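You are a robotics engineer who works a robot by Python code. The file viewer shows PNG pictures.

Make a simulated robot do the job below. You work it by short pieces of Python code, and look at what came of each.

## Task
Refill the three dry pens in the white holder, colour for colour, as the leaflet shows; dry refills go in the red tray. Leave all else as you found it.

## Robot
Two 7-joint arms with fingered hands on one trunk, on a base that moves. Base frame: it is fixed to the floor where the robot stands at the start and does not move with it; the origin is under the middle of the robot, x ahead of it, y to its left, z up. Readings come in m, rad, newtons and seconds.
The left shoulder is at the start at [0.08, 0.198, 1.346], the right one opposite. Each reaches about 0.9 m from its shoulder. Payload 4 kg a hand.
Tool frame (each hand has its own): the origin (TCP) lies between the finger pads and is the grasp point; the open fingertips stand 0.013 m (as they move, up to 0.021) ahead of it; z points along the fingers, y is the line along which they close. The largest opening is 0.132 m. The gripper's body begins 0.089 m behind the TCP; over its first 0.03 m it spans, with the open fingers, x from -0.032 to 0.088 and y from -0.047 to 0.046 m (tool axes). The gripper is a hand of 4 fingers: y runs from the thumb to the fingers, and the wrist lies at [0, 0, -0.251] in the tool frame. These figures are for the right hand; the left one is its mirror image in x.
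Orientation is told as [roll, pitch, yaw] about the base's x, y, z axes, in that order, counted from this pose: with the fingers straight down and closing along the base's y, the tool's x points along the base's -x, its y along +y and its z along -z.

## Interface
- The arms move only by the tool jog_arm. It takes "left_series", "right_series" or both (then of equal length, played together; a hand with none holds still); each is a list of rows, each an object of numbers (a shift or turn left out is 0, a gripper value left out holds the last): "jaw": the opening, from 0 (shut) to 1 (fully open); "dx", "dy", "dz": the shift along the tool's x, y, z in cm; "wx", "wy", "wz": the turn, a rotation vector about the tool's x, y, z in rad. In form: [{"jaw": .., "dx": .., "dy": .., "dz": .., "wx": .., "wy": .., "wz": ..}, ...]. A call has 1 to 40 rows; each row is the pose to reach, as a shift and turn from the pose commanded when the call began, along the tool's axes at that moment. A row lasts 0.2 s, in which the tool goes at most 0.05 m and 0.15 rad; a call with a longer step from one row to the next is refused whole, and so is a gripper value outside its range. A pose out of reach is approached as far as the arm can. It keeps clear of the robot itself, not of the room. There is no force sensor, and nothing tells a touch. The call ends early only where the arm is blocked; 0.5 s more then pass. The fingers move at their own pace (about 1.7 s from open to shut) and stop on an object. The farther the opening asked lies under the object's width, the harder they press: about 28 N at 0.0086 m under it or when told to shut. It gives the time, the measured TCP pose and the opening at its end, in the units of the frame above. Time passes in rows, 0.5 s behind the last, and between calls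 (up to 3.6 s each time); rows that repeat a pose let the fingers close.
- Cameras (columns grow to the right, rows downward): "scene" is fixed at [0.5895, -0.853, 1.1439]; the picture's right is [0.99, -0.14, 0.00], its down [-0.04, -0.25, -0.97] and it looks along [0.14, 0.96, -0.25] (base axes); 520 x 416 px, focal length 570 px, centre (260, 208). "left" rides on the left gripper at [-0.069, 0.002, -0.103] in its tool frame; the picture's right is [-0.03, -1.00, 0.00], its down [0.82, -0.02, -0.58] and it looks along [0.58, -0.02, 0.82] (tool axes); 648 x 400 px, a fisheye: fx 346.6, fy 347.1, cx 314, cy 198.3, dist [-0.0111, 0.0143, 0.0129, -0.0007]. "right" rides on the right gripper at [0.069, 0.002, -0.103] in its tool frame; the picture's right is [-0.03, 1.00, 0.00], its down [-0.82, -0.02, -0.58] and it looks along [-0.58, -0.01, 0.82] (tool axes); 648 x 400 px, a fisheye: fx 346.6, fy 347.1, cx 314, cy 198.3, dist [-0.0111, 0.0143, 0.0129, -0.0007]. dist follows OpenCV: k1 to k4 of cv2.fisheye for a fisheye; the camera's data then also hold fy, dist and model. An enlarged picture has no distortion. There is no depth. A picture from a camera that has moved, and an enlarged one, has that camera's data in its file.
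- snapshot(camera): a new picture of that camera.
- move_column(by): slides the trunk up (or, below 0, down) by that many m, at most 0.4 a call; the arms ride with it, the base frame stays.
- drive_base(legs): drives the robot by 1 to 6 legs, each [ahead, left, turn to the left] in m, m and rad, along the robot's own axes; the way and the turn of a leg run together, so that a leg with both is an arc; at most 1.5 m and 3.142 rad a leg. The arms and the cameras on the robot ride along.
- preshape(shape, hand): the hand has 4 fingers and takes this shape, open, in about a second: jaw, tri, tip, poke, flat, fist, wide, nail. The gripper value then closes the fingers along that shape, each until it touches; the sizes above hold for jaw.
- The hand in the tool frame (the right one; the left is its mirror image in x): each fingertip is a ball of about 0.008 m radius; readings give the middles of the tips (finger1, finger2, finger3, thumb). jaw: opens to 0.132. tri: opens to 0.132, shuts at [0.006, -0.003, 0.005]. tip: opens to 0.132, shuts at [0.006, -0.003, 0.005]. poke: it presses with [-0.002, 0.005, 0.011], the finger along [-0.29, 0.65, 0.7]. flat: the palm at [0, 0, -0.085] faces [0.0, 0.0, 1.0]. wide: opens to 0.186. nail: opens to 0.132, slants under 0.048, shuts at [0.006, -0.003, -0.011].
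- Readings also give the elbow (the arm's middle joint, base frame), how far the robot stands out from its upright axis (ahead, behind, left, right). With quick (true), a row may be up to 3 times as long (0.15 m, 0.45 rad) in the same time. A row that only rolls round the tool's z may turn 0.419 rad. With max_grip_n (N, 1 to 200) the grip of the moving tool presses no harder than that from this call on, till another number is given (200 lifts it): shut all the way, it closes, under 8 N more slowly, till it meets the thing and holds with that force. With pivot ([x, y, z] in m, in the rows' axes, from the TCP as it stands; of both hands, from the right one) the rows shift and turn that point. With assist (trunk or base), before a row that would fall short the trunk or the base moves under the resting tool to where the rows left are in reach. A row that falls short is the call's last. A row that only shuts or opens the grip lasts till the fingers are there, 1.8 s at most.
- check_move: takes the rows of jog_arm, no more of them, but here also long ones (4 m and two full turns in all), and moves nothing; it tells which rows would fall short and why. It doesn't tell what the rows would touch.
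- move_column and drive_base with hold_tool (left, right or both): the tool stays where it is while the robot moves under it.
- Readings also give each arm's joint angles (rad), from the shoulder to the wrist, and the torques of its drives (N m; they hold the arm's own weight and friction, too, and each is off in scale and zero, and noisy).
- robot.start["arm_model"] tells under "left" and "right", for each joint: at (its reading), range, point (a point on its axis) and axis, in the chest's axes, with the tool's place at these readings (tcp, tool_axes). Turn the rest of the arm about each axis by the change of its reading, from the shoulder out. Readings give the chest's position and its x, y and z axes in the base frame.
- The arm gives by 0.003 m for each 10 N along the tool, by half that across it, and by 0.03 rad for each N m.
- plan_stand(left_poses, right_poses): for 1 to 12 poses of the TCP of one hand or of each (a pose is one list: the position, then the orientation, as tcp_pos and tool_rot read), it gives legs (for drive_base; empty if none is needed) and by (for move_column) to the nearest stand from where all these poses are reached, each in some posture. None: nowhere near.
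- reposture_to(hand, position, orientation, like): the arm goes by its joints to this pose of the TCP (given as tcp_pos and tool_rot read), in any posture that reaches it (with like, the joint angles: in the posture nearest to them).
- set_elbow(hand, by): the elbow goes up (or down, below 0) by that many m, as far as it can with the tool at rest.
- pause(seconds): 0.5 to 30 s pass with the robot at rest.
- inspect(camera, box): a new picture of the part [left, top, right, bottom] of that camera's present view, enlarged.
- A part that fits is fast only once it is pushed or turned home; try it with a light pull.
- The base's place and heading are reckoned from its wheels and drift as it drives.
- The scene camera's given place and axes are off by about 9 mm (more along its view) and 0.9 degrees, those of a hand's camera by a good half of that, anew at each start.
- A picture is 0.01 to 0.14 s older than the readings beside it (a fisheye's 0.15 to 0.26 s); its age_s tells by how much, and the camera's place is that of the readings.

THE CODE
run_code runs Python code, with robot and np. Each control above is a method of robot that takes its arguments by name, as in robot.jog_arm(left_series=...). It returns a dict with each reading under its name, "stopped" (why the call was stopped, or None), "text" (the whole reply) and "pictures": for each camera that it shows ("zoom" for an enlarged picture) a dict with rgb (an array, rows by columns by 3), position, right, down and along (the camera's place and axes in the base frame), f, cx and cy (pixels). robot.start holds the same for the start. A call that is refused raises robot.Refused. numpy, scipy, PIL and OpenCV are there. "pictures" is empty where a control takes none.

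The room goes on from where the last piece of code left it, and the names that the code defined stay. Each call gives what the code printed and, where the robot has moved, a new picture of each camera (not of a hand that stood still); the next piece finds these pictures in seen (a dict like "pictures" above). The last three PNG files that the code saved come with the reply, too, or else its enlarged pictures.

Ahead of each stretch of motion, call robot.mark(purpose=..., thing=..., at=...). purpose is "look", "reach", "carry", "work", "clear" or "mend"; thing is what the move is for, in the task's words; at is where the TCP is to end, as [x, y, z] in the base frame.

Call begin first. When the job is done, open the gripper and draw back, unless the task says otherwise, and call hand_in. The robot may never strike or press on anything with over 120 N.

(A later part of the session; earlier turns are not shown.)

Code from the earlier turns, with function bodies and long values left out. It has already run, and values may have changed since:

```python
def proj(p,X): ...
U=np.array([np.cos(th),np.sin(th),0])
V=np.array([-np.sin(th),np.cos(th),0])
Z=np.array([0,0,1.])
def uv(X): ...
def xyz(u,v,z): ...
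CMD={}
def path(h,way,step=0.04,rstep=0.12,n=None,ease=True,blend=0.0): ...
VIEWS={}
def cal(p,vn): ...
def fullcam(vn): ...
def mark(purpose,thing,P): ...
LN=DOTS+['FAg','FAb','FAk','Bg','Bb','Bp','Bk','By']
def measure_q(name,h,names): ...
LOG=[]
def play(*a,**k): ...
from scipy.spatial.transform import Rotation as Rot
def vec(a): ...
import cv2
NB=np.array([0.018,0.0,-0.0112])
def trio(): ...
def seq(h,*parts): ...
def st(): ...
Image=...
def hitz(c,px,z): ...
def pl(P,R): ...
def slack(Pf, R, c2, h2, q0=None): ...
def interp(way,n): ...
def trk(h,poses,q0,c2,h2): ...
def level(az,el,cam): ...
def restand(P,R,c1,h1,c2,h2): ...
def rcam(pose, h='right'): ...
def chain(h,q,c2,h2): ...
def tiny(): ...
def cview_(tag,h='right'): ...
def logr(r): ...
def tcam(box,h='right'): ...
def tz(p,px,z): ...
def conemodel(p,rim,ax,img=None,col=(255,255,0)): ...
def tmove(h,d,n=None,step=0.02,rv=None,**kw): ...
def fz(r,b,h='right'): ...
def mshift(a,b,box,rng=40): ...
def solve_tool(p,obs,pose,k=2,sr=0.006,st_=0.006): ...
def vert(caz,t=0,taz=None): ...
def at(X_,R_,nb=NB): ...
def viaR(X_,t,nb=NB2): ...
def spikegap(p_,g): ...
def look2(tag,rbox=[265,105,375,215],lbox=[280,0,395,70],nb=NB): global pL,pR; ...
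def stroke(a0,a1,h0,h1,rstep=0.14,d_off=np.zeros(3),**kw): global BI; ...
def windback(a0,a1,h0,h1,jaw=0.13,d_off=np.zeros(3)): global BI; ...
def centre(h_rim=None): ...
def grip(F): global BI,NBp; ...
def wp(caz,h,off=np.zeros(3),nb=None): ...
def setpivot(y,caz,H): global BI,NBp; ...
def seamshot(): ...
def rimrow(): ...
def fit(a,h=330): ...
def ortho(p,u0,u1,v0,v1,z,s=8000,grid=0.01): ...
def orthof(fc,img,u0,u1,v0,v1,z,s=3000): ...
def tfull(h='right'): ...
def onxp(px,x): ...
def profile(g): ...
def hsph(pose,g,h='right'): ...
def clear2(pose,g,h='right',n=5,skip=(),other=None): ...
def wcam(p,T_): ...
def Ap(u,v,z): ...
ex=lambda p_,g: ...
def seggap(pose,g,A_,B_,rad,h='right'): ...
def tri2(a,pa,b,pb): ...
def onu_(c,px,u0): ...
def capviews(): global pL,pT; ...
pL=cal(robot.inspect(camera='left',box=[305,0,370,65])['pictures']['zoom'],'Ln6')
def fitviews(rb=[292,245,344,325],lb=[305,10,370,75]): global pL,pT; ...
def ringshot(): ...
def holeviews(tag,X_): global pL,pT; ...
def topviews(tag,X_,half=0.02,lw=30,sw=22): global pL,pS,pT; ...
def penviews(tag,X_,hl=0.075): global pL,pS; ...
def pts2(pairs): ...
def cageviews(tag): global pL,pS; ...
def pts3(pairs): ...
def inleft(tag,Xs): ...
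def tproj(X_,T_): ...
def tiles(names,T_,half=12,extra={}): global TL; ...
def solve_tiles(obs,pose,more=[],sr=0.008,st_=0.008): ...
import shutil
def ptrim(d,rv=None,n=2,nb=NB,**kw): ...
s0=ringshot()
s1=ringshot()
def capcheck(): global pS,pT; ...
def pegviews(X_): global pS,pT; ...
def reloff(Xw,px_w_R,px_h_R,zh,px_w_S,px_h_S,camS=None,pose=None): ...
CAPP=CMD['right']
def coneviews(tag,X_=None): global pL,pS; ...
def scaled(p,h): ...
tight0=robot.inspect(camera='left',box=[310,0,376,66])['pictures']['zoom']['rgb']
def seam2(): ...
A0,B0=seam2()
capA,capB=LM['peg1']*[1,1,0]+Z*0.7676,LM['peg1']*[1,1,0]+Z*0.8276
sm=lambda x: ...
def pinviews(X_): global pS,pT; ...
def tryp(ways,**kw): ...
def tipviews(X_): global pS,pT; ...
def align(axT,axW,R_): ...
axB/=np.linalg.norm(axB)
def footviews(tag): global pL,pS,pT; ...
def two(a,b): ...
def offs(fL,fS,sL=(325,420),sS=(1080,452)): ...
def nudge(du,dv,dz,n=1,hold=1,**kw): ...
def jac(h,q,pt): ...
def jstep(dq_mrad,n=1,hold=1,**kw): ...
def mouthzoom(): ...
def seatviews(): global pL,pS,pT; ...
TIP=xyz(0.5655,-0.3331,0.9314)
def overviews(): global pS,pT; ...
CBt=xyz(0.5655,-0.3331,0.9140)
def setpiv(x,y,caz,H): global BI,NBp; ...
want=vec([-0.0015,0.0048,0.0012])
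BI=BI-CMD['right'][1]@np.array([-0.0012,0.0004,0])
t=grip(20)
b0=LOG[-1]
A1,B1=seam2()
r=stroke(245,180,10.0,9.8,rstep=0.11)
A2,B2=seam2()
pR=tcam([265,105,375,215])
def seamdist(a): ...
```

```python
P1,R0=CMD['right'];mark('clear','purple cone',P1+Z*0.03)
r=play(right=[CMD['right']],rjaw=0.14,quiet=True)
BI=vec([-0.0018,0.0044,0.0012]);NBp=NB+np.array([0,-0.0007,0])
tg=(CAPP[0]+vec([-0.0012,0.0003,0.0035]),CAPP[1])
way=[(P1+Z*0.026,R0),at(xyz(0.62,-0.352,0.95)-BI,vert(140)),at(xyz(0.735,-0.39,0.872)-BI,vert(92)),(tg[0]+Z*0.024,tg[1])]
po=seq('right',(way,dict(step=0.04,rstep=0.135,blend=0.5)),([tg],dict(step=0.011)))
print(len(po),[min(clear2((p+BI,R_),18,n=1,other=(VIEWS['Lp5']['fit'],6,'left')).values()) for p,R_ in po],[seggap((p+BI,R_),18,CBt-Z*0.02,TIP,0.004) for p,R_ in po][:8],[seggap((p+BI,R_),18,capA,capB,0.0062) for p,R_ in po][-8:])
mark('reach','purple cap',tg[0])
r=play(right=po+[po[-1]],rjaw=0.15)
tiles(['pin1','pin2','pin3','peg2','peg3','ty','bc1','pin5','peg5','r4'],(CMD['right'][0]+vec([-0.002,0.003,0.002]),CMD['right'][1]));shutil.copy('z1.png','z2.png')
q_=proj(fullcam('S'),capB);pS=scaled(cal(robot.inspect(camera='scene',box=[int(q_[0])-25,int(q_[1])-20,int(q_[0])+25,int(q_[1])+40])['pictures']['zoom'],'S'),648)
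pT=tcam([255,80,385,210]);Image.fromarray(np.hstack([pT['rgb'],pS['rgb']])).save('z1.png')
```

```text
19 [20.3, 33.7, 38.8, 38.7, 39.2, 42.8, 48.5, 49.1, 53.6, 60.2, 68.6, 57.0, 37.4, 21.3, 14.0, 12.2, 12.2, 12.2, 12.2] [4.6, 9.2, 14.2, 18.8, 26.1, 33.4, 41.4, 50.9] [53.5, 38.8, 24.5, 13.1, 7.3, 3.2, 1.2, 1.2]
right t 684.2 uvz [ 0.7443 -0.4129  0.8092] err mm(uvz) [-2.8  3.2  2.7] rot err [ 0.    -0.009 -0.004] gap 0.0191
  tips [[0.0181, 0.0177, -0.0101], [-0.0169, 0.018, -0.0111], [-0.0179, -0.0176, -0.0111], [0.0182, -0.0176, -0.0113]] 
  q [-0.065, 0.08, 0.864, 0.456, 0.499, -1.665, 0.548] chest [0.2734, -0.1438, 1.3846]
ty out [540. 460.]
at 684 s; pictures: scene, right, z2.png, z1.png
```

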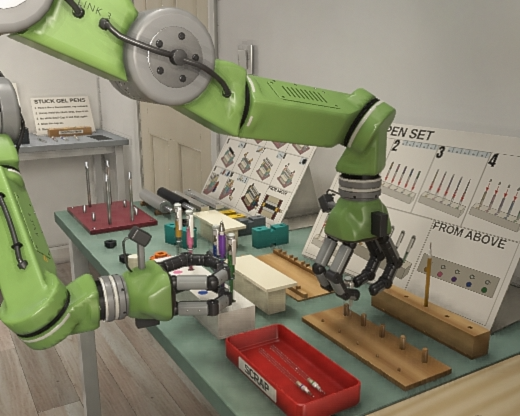

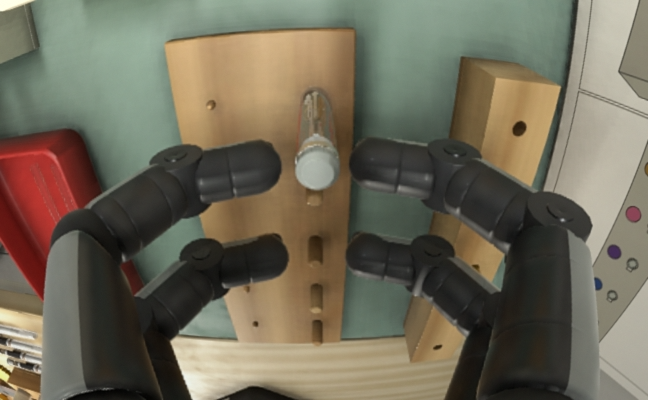

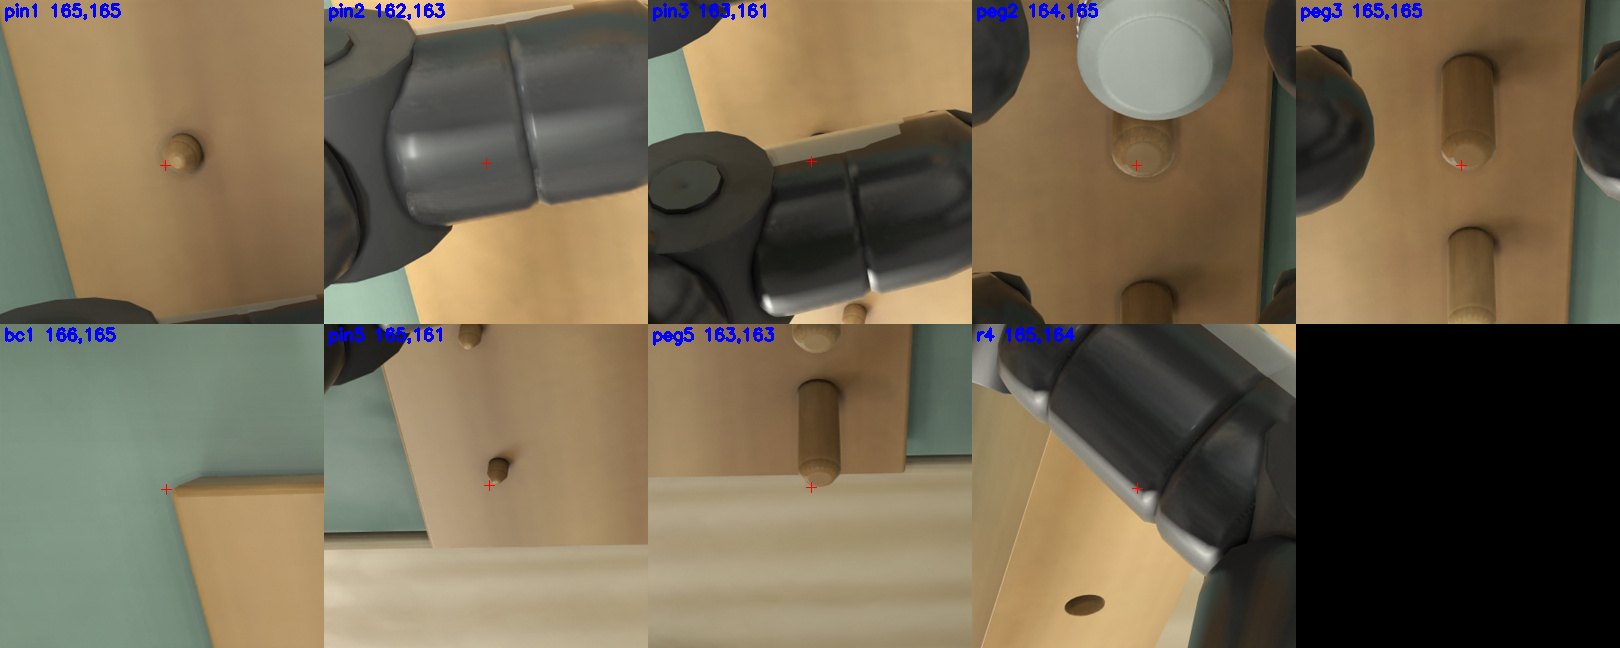

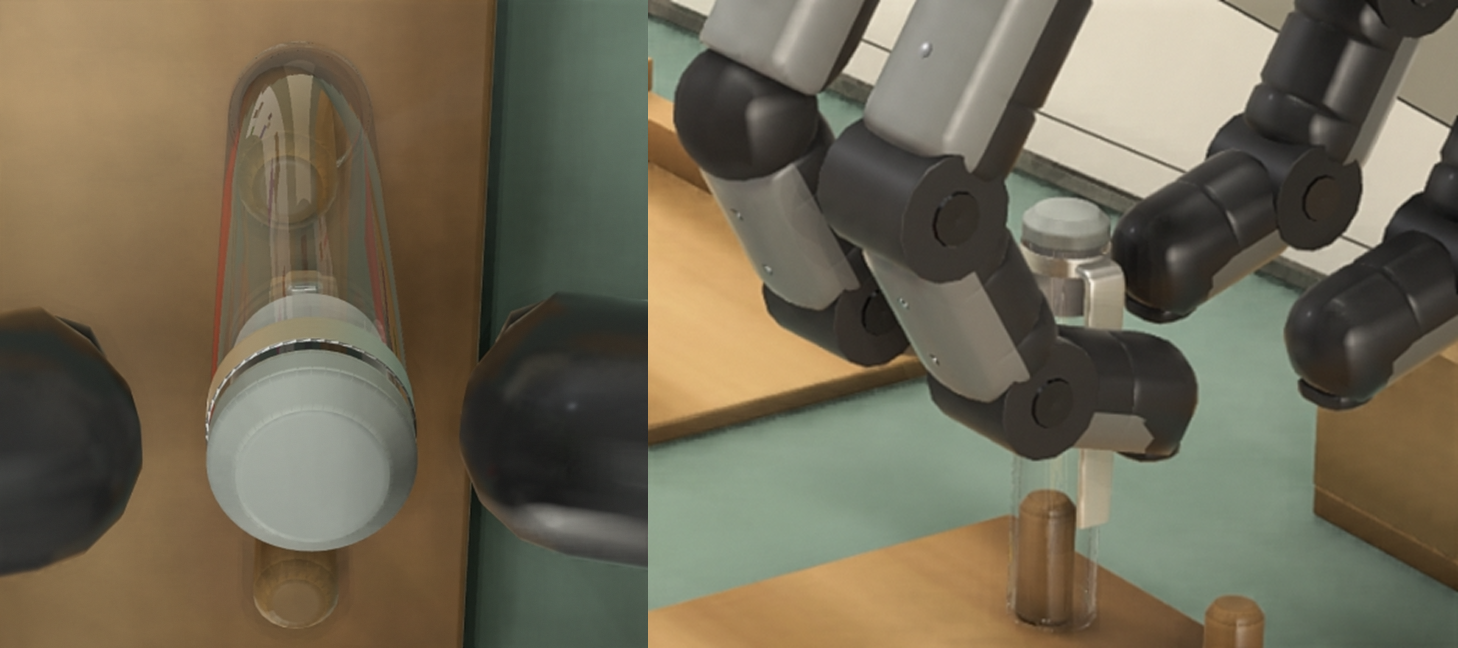

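```python
Tr=solve_tiles(dict(pin1=(177,161),peg2=(170,156),peg3=(170,157),pin5=(171,156),peg5=(171,156)),CMD['right'])
Xc=hitz(wcam(pT,Tr),(312,475),0.8276);print('top',uv(Xc),'tool',(Tr[1].T@(Xc-Tr[0])*1000).round(1))
Xc=hitz(wcam(pT,Tr),(302,120),0.7676);print('rim',uv(Xc),'tool',(Tr[1].T@(Xc-Tr[0])*1000).round(1));tiny()
```

```text
pinch true [ 0.7444 -0.3954  0.8214] minus cmd [-2.7  2.7  3.7] rot [-0.0006  0.0026  0.0022] res [0.2  0.16 0.25 0.21 0.37]
top [ 0.7449 -0.3942  0.8276] tool [ 19.2   0.5 -17.4]
rim [ 0.7446 -0.3941  0.7676] tool [19.1  0.1 42.6]
at 684 s; pictures: z0.png
```

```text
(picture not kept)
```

```python
r=ptrim([1.1,1.2,-1.5],n=1,quiet=True)
t=grip(8);pa=tcam([265,60,375,230])['rgb']
P1,R0=CMD['right'];mark('carry','purple cap',wp(90,19)[0])
r=play(right=[(P1+Z*d/1000,R0) for d in (3,10,20,30,36)])
pT=tcam([265,60,375,230]);Image.fromarray(np.hstack([pa,pT['rgb']])).save('z1.png')
```

```text
tips [[18.6, 11.8, -10.4], [-17.7, 6.1, -10.6], [-17.7, -5.7, -11.5], [17.9, -12.2, -10.8]]
right t 687.8 uvz [ 0.7465 -0.4119  0.8456] err mm(uvz) [-1.8  3.2  1.6] rot err [ 0.004 -0.012 -0.003] gap 0.0035
  tips [[0.0186, 0.0118, -0.0104], [-0.0175, 0.0062, -0.0103], [-0.0176, -0.0066, -0.0097], [0.0173, -0.0135, -0.0108]] 
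  q [-0.066, 0.026, 0.99, 0.473, 0.55, -1.778, 0.602] chest [0.2733, -0.1437, 1.3846]
at 688 s; pictures: scene, right, z1.png
```

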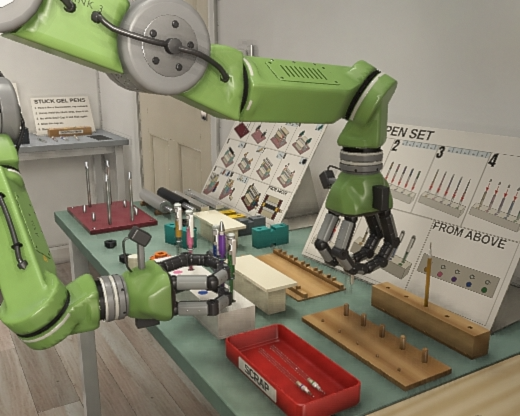

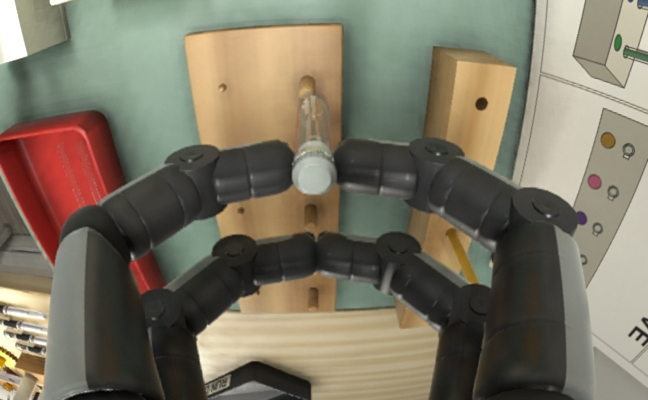

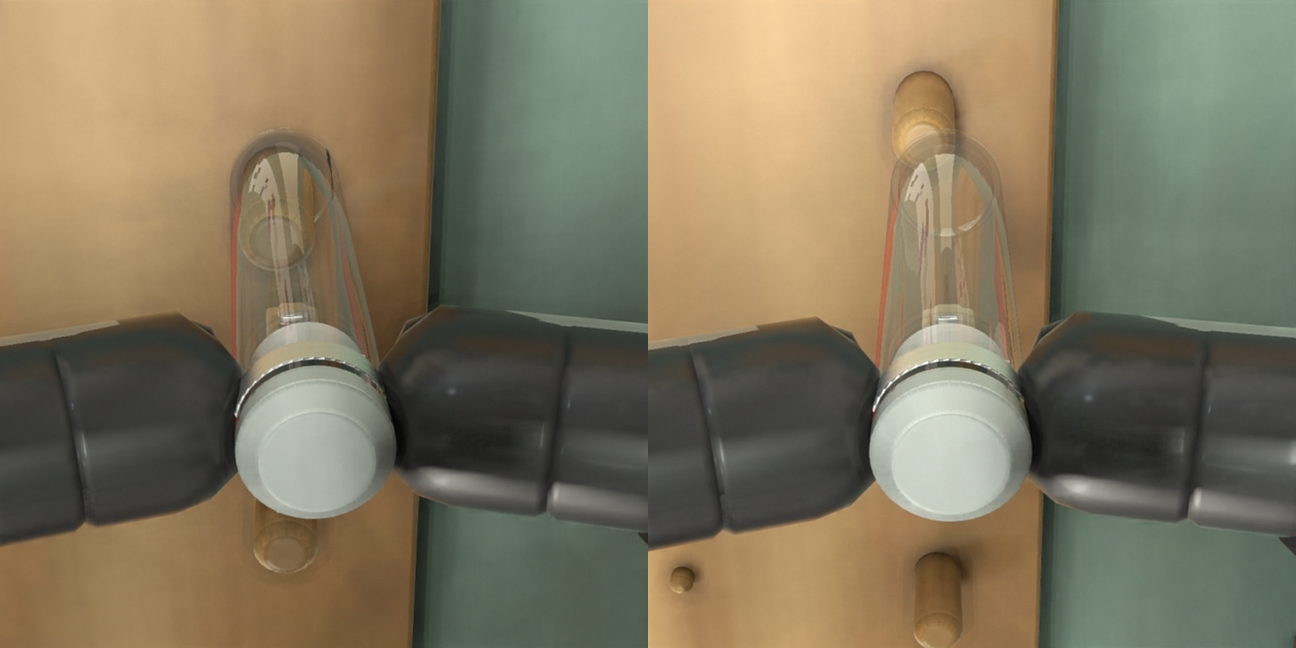

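```python
topT=tz(pT,(302,463),-0.0165);rimT=tz(pT,(298,184),0.0435);print(topT*1000,rimT*1000)
Ri=align(rimT-topT,-axB,vert(90))@Rot.from_rotvec([0.0,0.009,0]).as_matrix()
BIc=vec([-0.0022,0.0038,0.001])
P1,R0=CMD['right'];tg=at(TIP+Z*0.005-BIc,Ri,rimT)
way=[at(xyz(0.725,-0.388,0.86),R0,rimT),at(xyz(0.65,-0.36,0.94),Ri,rimT),at(TIP+vec([0.012,-0.004,0.012])-BIc,Ri,rimT),tg]
po=path('right',way,step=0.028,blend=0.8)
c2,h2,q=st();Q,E=trk('right',po,q['right'],c2,h2);print(len(po),E.max(),Q[-1].round(2))
print([uv(p+R_@rimT+BIc).round(3).tolist() for p,R_ in po])
r=play(right=po+[po[-1]])
def capviews(tag='Lc'):
    global pL,pS,pT
    measure_q(tag,'left',LN);VIEWS[tag]['use']=False
    pL=cal(robot.inspect(camera='left',box=[310,0,376,66])['pictures']['zoom'],tag)
    q=proj(fullcam('S'),CBt+Z*0.012);pS=scaled(cal(robot.inspect(camera='scene',box=[int(q[0])-15,int(q[1])-18,int(q[0])+15,int(q[1])+18])['pictures']['zoom'],'S'),648)
    pT=tcam([280,55,350,135]);Image.fromarray(np.hstack([pL['rgb'],pS['rgb'],pT['rgb'][:,100:550]])).save('z1.png')
capviews()
```

```text
[ 16.944   -0.5127 -16.5   ] [17.5155 -0.9191 43.5   ]
12 1.9454758467542914e-06 [-0.28 -0.97  1.65  1.16  0.85 -2.31  1.11]
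[[0.743, -0.393, 0.807], [0.737, -0.39, 0.823], [0.728, -0.386, 0.847], [0.714, -0.381, 0.87], [0.696, -0.374, 0.89], [0.678, -0.367, 0.909], [0.659, -0.361, 0.928], [0.637, -0.354, 0.94], [0.612, -0.346, 0.942], [0.586, -0.339, 0.942], [0.57, -0.335, 0.939], [0.566, -0.333, 0.936]]
right t 690.9 uvz [ 0.5652 -0.3511  0.9779] err mm(uvz) [-2.7  3.5 -0.9] rot err [-0.001 -0.005 -0.002] gap 0.0028
  tips [[0.0179, 0.0122, -0.0122], [-0.0181, 0.0048, -0.01], [-0.0177, -0.0054, -0.0113], [0.0187, -0.0126, -0.0107]] 
  q [-0.3, -0.995, 1.672, 1.161, 0.827, -2.288, 1.114] chest [0.2724, -0.1429, 1.3844]
at 691 s; pictures: scene, right, z1.png
```

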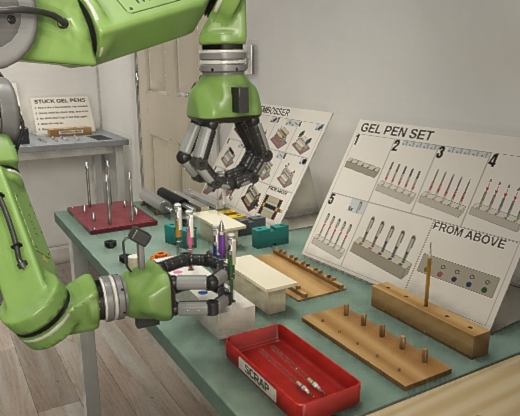

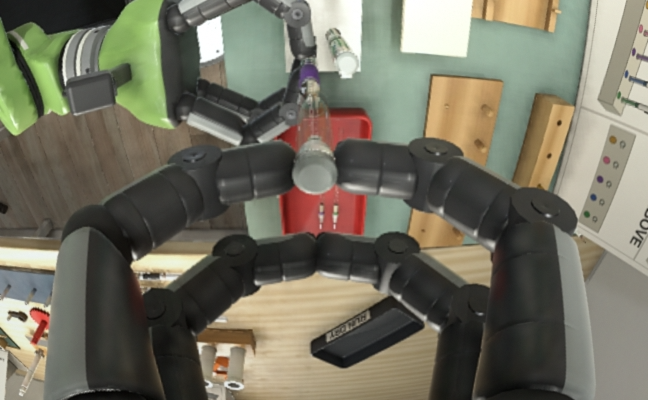

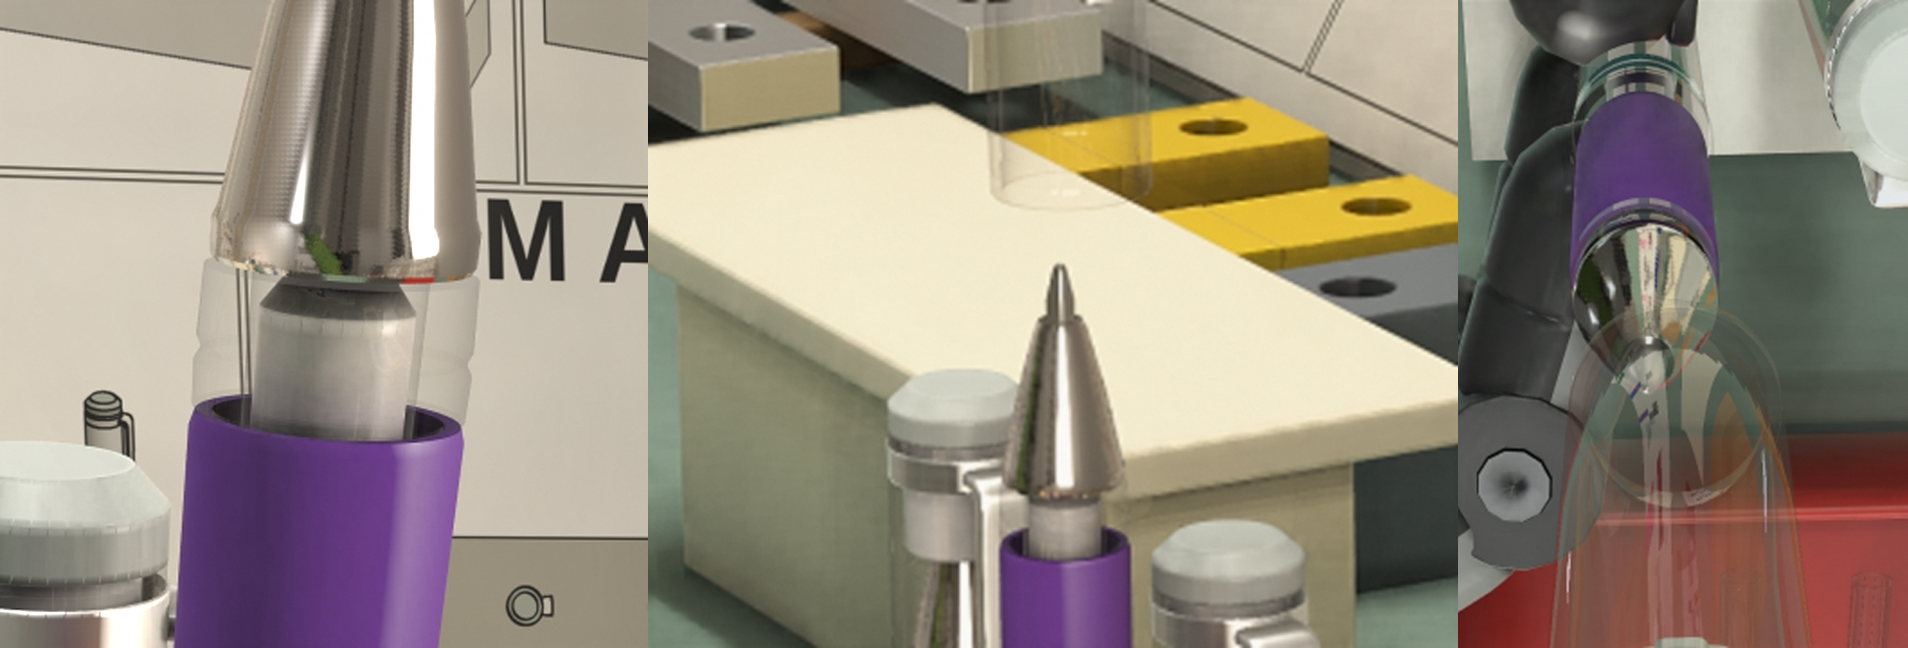

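```python
d_=reloff(TIP,(290,388),(318,408),0.0435,(1060-648,265),(1072-648,188))
P1,R0=CMD['right'];dl=-d_*[1,1,0]-axB*0.02*[1,1,0];dz=d_[2]+0.0174-0.0025
po=[(P1+dl*s-Z*dz*z,R0) for s,z in ((0.6,0.08),(1,0.3),(1,0.55),(1,0.8),(1,0.95),(1,1))]
r=play(right=po);capviews()
```

```text
held in tool [17.3 -0.6 43.5] held minus target uvz [1.59 0.74 5.72] res 0.11
right t 692.8 uvz [ 0.5645 -0.3513  0.958 ] err mm(uvz) [-2.   4.  -0.2] rot err [ 0.    -0.008 -0.001] gap 0.0028
  tips [[0.0179, 0.0122, -0.0122], [-0.0181, 0.0048, -0.01], [-0.0177, -0.0054, -0.0113], [0.0187, -0.0126, -0.0107]] 
  q [-0.3, -0.913, 1.503, 1.255, 0.834, -2.297, 1.119] chest [0.2723, -0.143, 1.3844]
at 693 s; pictures: scene, right, z1.png
```

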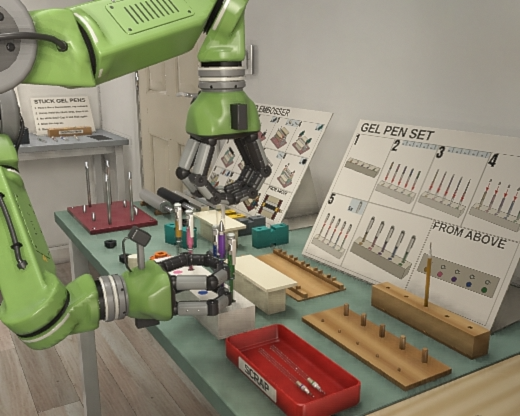

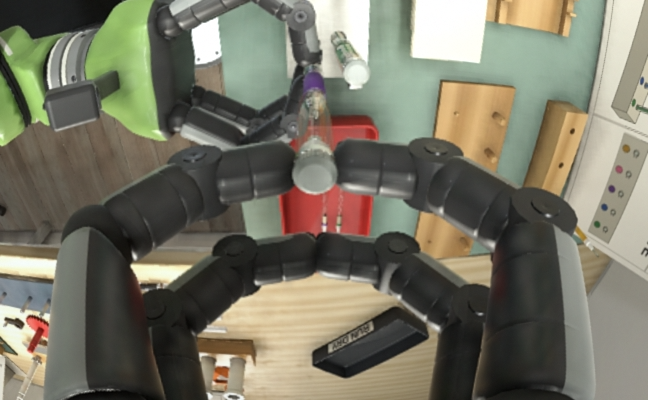

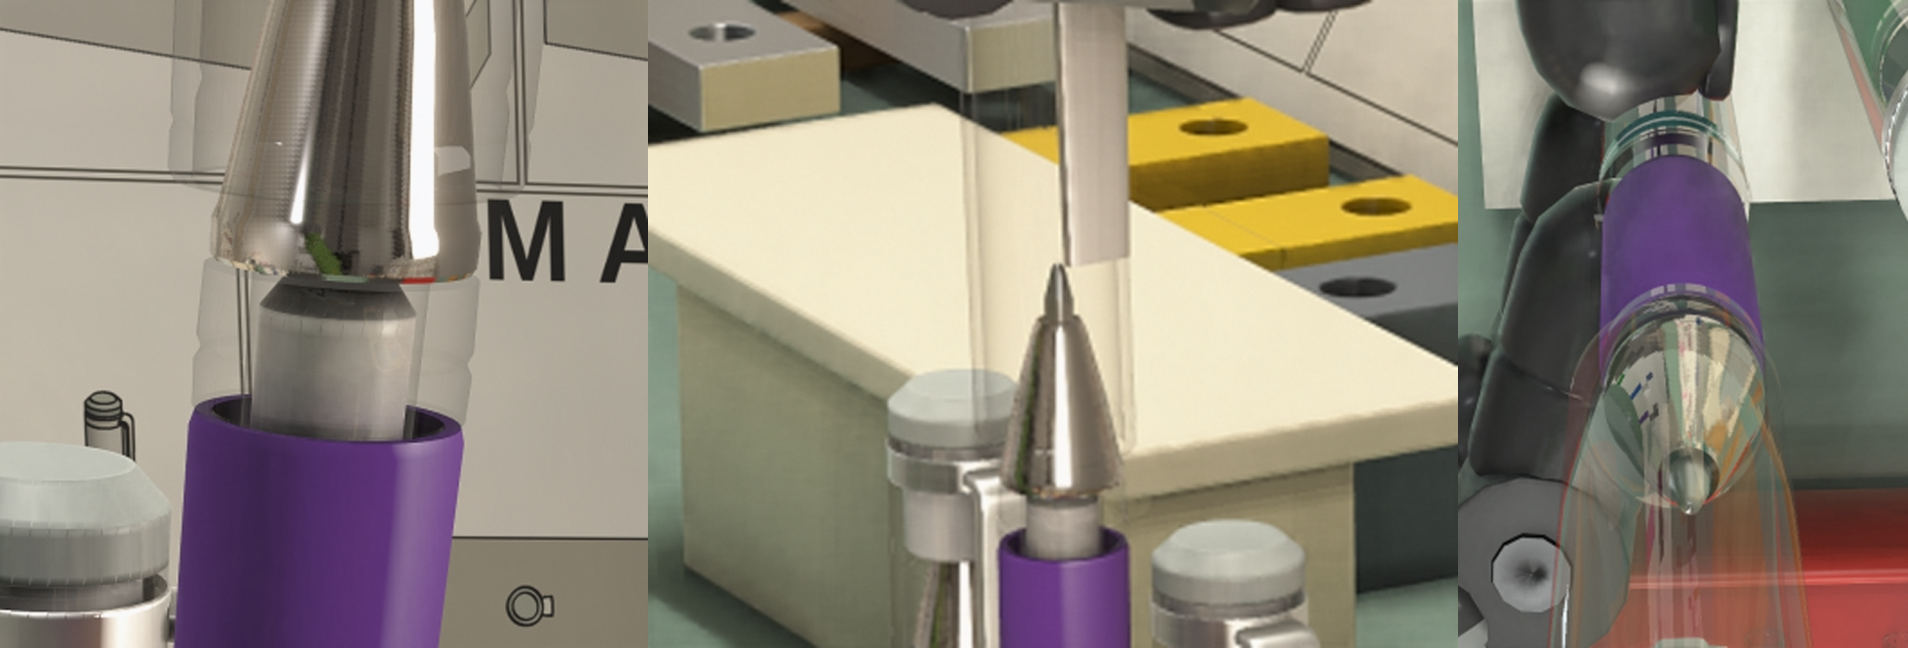

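```python
P1,R0=CMD['right'];b0=LOG[-1];dl=vec([0.0003,0,0])
r=play(right=[(P1+dl-axB*z/1000,R0) for z in (1,2.6,4.5,6.5)]);print(fz(r,b0));capviews()
```

```text
right t 693.8 uvz [ 0.5642 -0.3513  0.9534] err mm(uvz) [-2.7  4.   1.7] rot err [-0.001 -0.006 -0.003] gap 0.0032
  tips [[0.0179, 0.0122, -0.0122], [-0.0181, 0.0048, -0.01], [-0.0177, -0.0054, -0.0113], [0.0187, -0.0126, -0.0107]] 
  q [-0.3, -0.906, 1.489, 1.251, 0.826, -2.283, 1.11] chest [0.2722, -0.143, 1.3845]
[ 0.45 -0.83 -1.5  -0.55 -0.06  0.05 -0.04]
at 694 s; pictures: scene, right, z1.png
```

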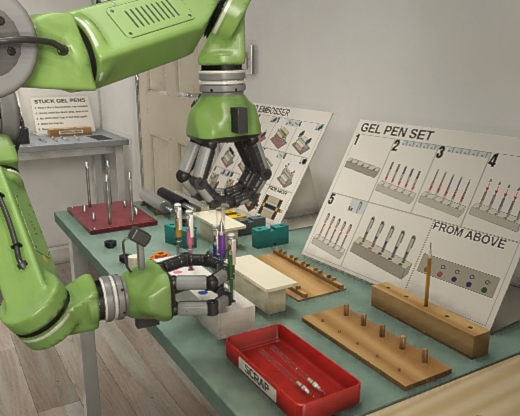

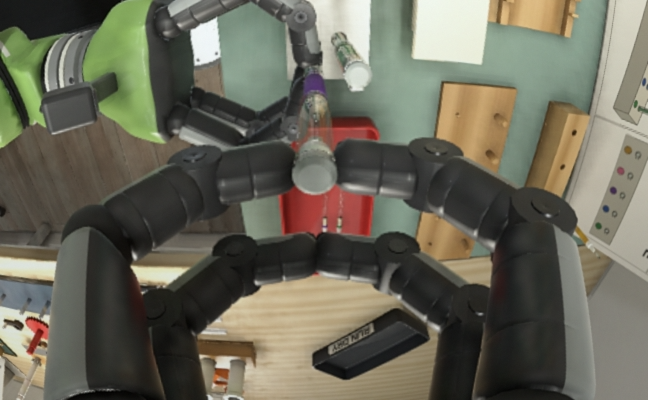

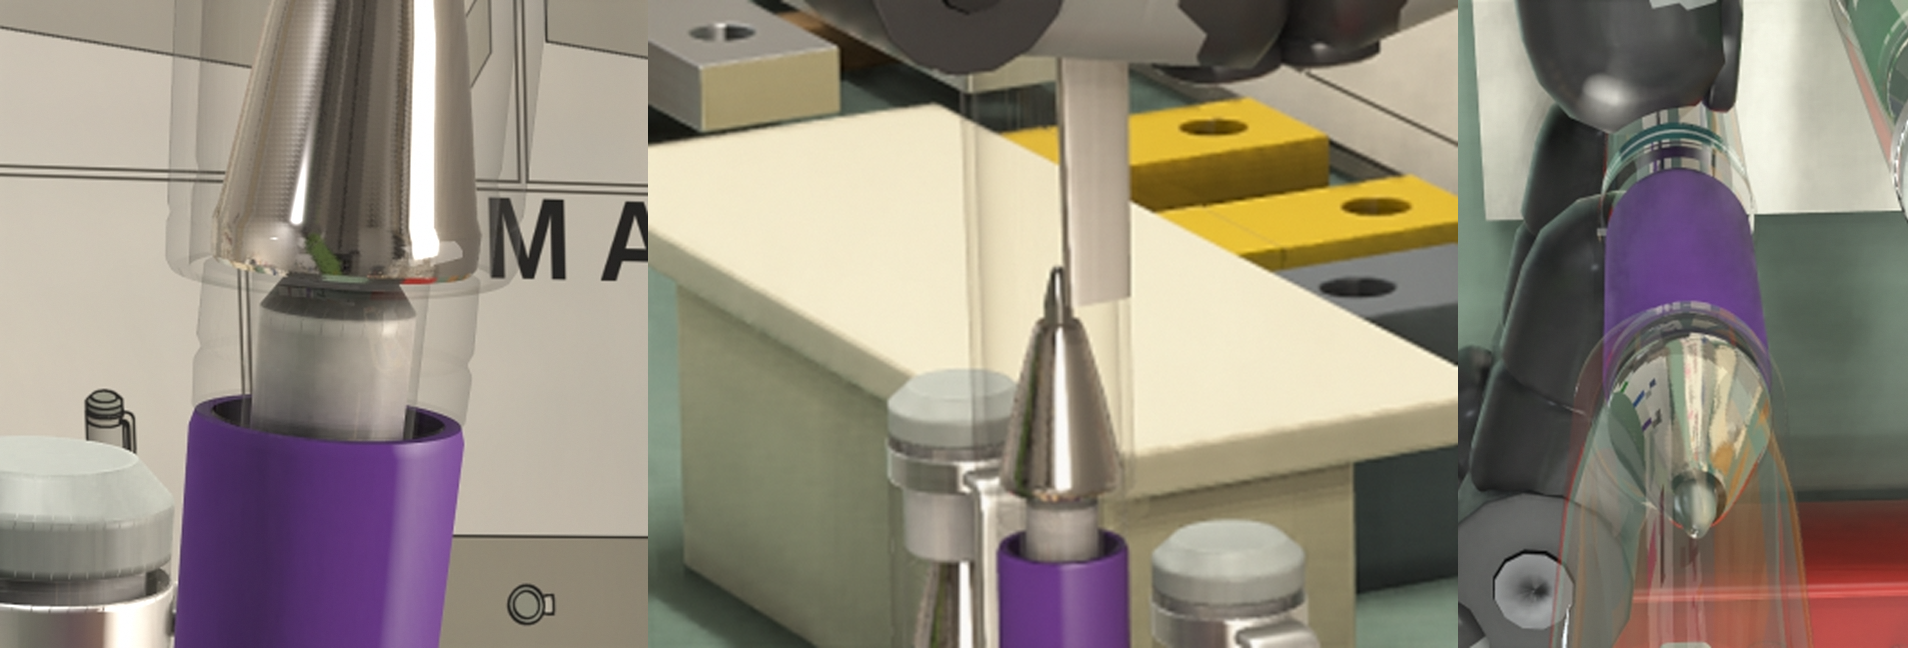

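```python
P1,R0=CMD['right'];dl=vec([0.0008,0,0])
r=play(right=[(P1+dl*s-axB*z/1000,R0) for s,z in ((0.8,-1.2),(1.0,-1.0),(1,0.5),(1,2))]);print(fz(r,b0));capviews()
```

```text
right t 694.8 uvz [ 0.5647 -0.351   0.9544] err mm(uvz) [-3.   4.2  4.7] rot err [-0.    -0.007 -0.003] gap 0.0035
  tips [[0.0179, 0.0122, -0.0122], [-0.0181, 0.0048, -0.01], [-0.0177, -0.0054, -0.0113], [0.0187, -0.0126, -0.0107]] 
  q [-0.298, -0.904, 1.487, 1.251, 0.824, -2.279, 1.105] chest [0.272, -0.143, 1.3845]
[-0.31 -1.69 -2.59 -0.98 -0.17  0.03 -0.05]
at 695 s; pictures: scene, z1.png
```

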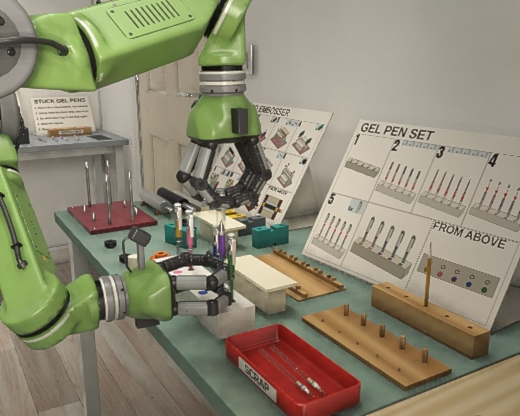

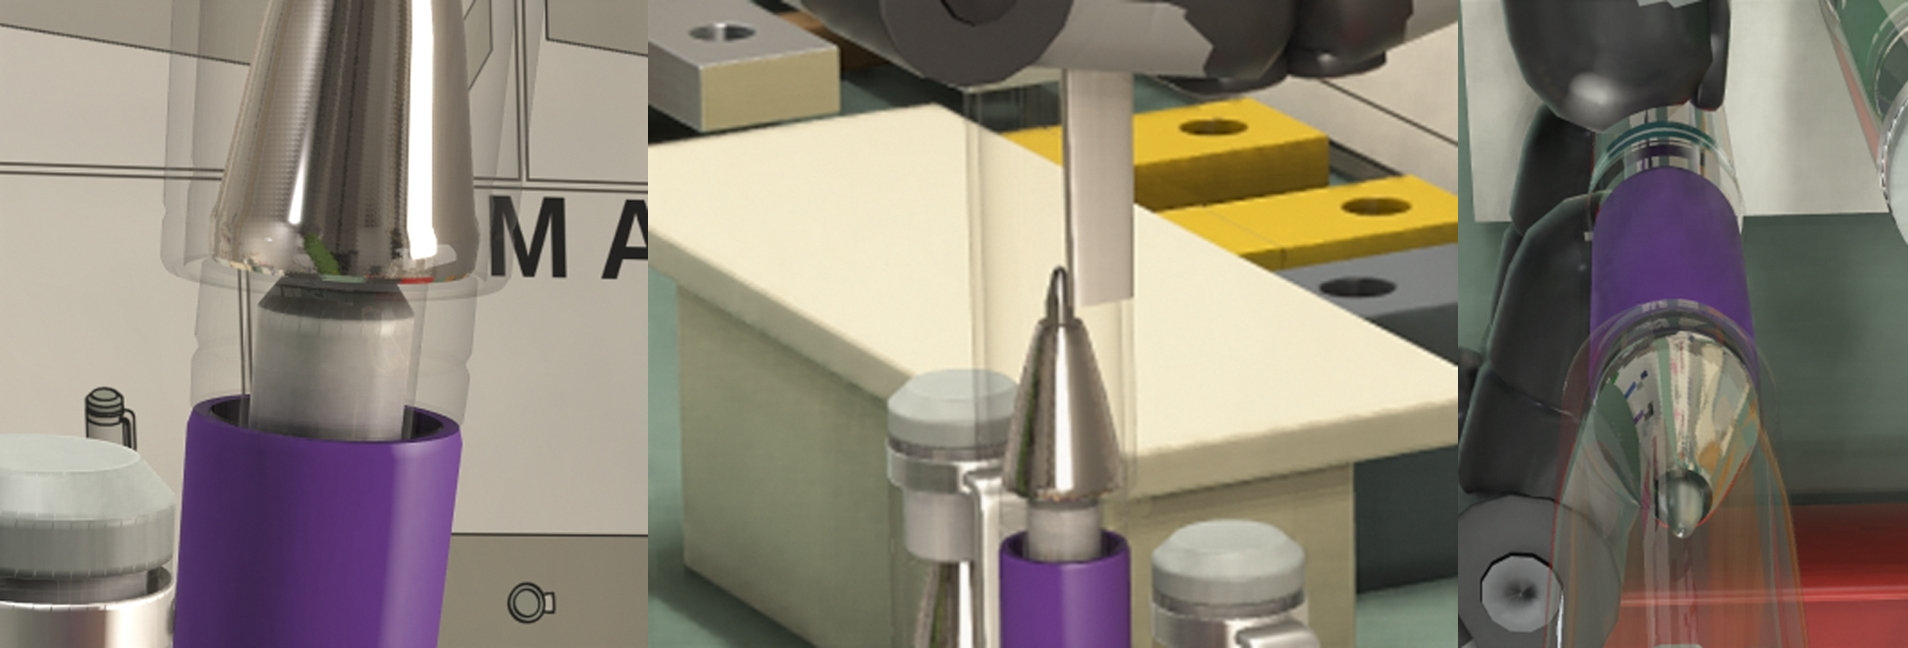

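```python
def enh(a,k=2.2):
    a=a.astype(float);m=cv2.GaussianBlur(a,(0,0),25);return np.clip((a-m)*k+m*0.6+60,0,255).astype(np.uint8)
def rimzoom():
    b=enh(pS['rgb'][330:570,300:540]);c=enh(pT['rgb'][260:560,170:470])
    Image.fromarray(np.hstack([cv2.resize(b,(900,900),interpolation=cv2.INTER_CUBIC),cv2.resize(c,(900,900),interpolation=cv2.INTER_CUBIC)])).save('z1.png')
rimzoom()
```

```text
at 695 s; pictures: z1.png
```

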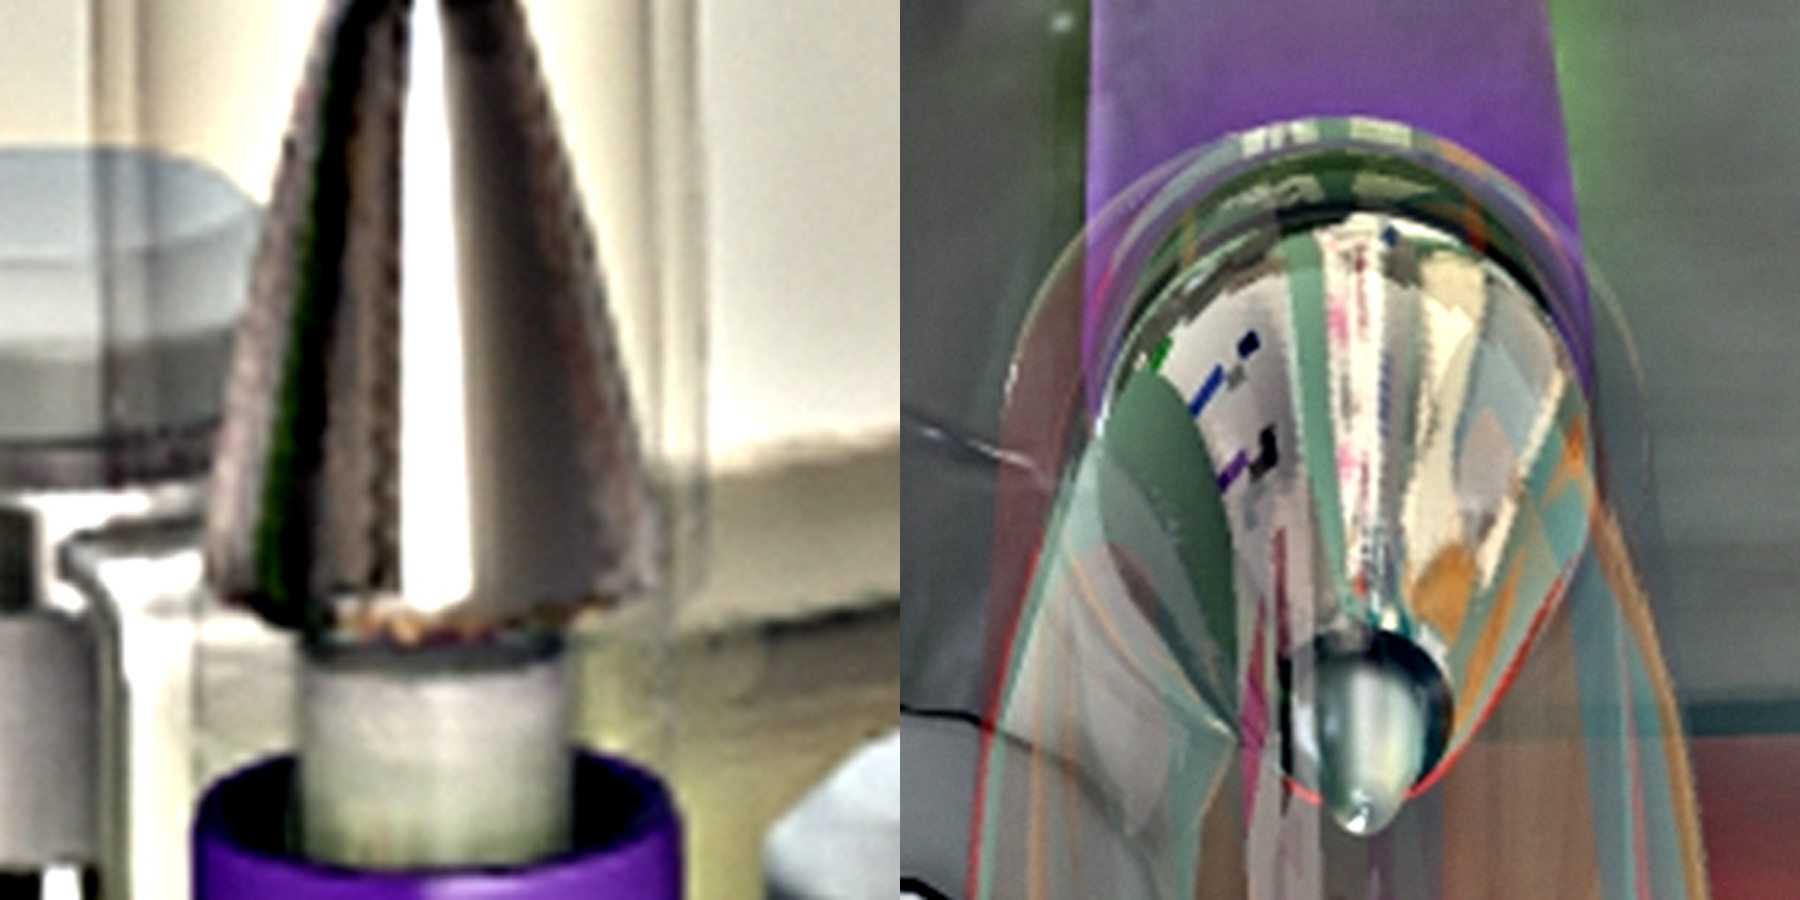

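```python
mark('mend','purple cap',CMD['right'][0])
P1,R0=CMD['right']
r=play(right=[(P1+axB*z/1000,R0) for z in (2.5,5.0,5.5)]);print(fz(r,b0));capviews();shutil.copy('z1.png','z2.png');rimzoom()
```

```text
right t 695.9 uvz [ 0.565  -0.3508  0.9559] err mm(uvz) [-2.6  4.4  0.7] rot err [-0.001 -0.005 -0.001] gap 0.0029
  tips [[0.0179, 0.0122, -0.0122], [-0.0181, 0.0048, -0.01], [-0.0177, -0.0054, -0.0113], [0.019, -0.0121, -0.0111]] 
  q [-0.298, -0.904, 1.496, 1.244, 0.827, -2.288, 1.112] chest [0.2723, -0.143, 1.3844]
[-0.42 -0.18  0.34  0.76  0.03 -0.09  0.  ]
at 696 s; pictures: scene, z2.png, z1.png
```

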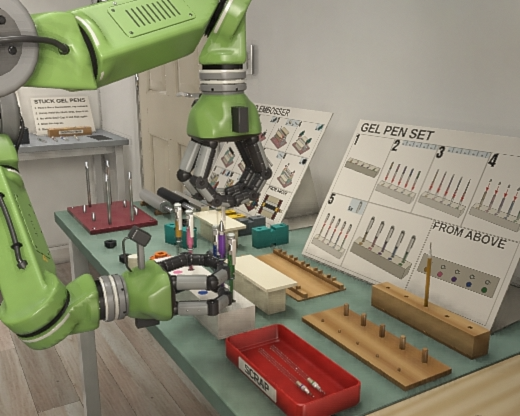

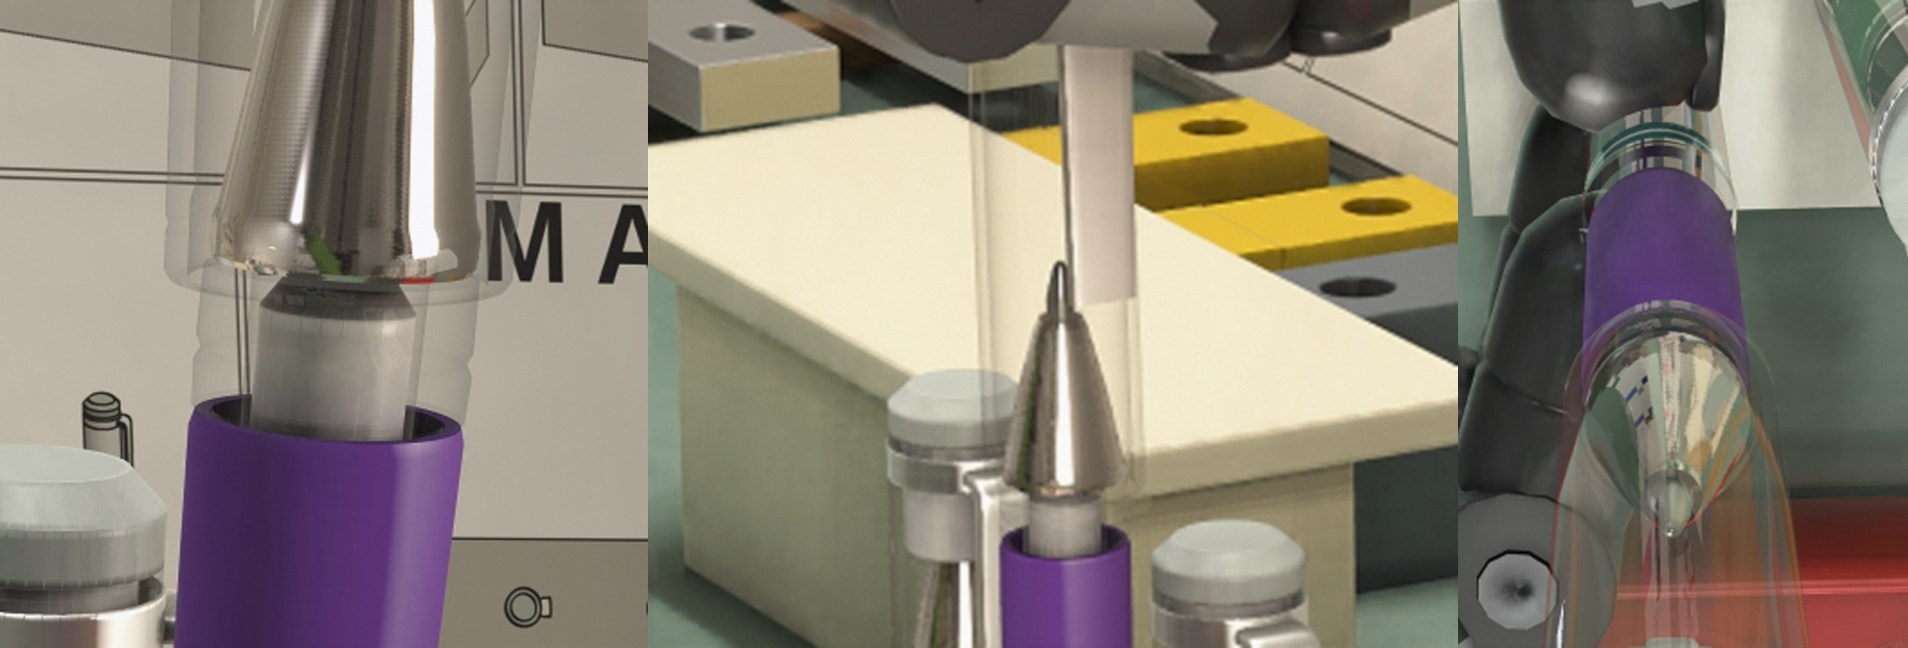

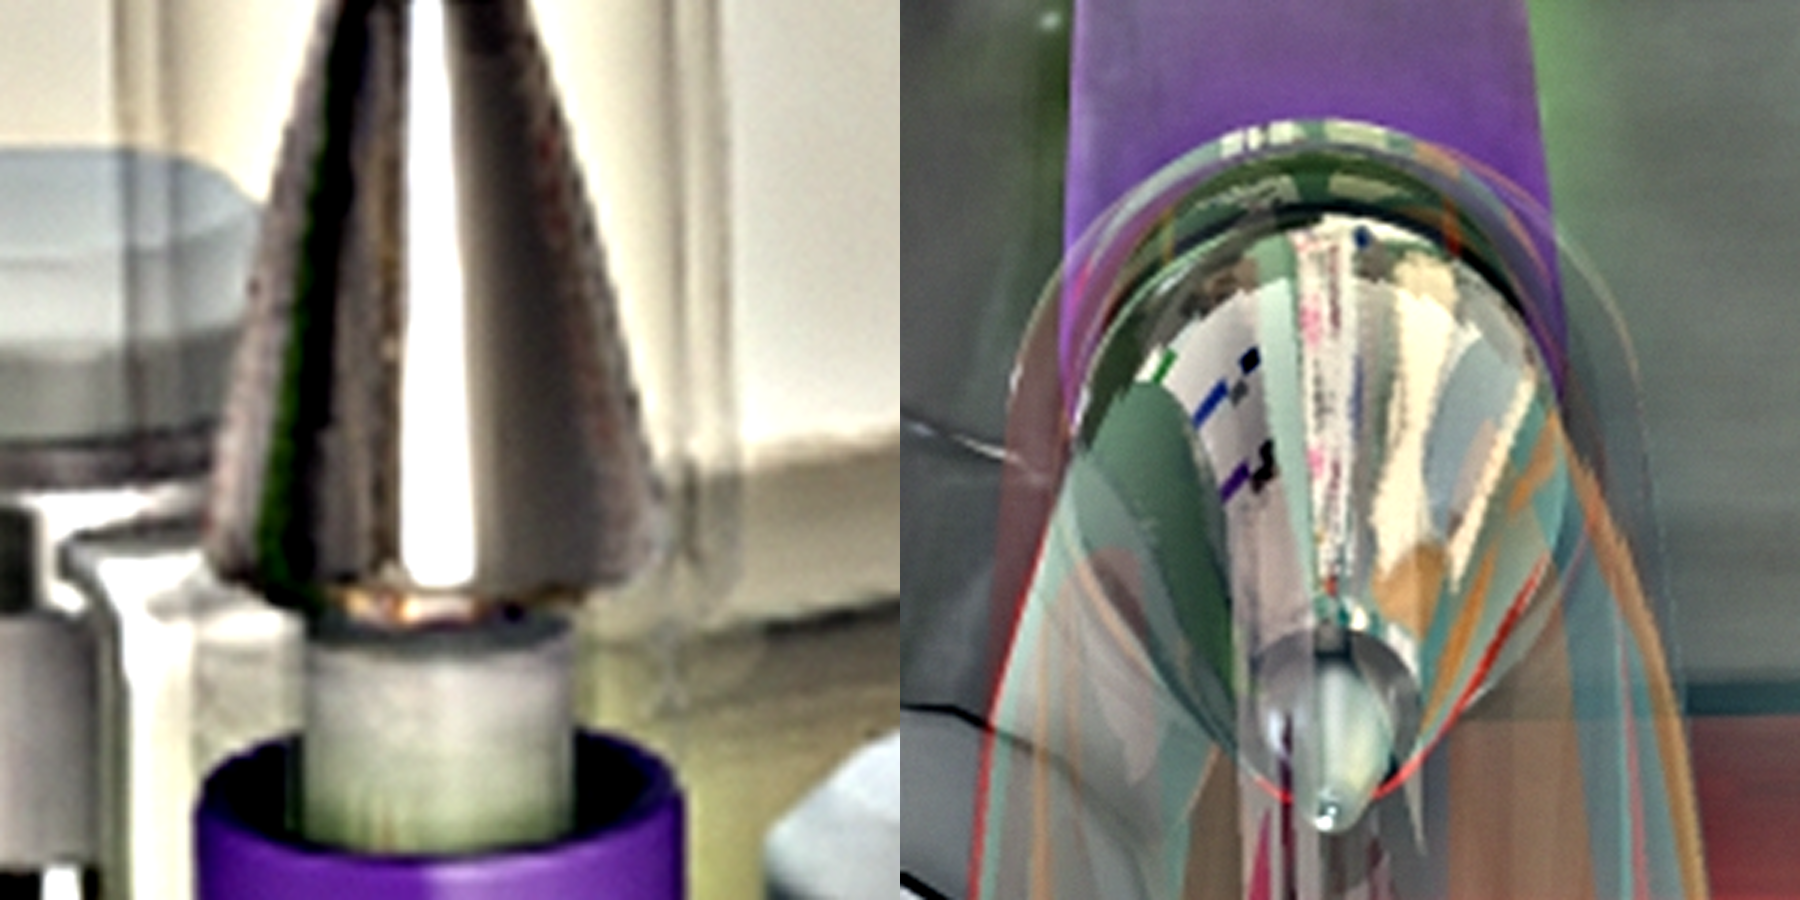

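```python
mark('work','purple cap',CMD['right'][0]-Z*0.04)
P1,R0=CMD['right'];b0=LOG[-1]
r=play(right=[(P1-axB*z/1000,R0) for z in (1.5,4,8,14,20,26,31,33.5)]);print(fz(r,b0))
def snapviews():
    global pT,s1
    s1=ringshot();pT=tcam([255,80,385,210]);a=robot.inspect(camera='left',box=[310,0,376,66])['pictures']['zoom']['rgb']
    Image.fromarray(np.hstack([pT['rgb'][:,100:500],a,np.pad(s0,((0,168),(0,0),(0,0))),np.pad(s1,((0,168),(0,0),(0,0)))])).save('z1.png')
snapviews()
```

```text
right t 698.0 uvz [ 0.5649 -0.352   0.9206] err mm(uvz) [-3.1  3.1 -1.1] rot err [-0.001 -0.009 -0.002] gap 0.0025
  tips [[0.0182, 0.0102, -0.0108], [-0.0181, 0.0048, -0.01], [-0.0184, -0.0056, -0.0098], [0.0174, -0.0126, -0.0113]] 
  q [-0.298, -0.859, 1.389, 1.239, 0.75, -2.171, 1.037] chest [0.2723, -0.1429, 1.3844]
[ 0.37  0.31 -0.4  -0.07  0.2   0.39 -0.02]
at 698 s; pictures: scene, right, z1.png
```

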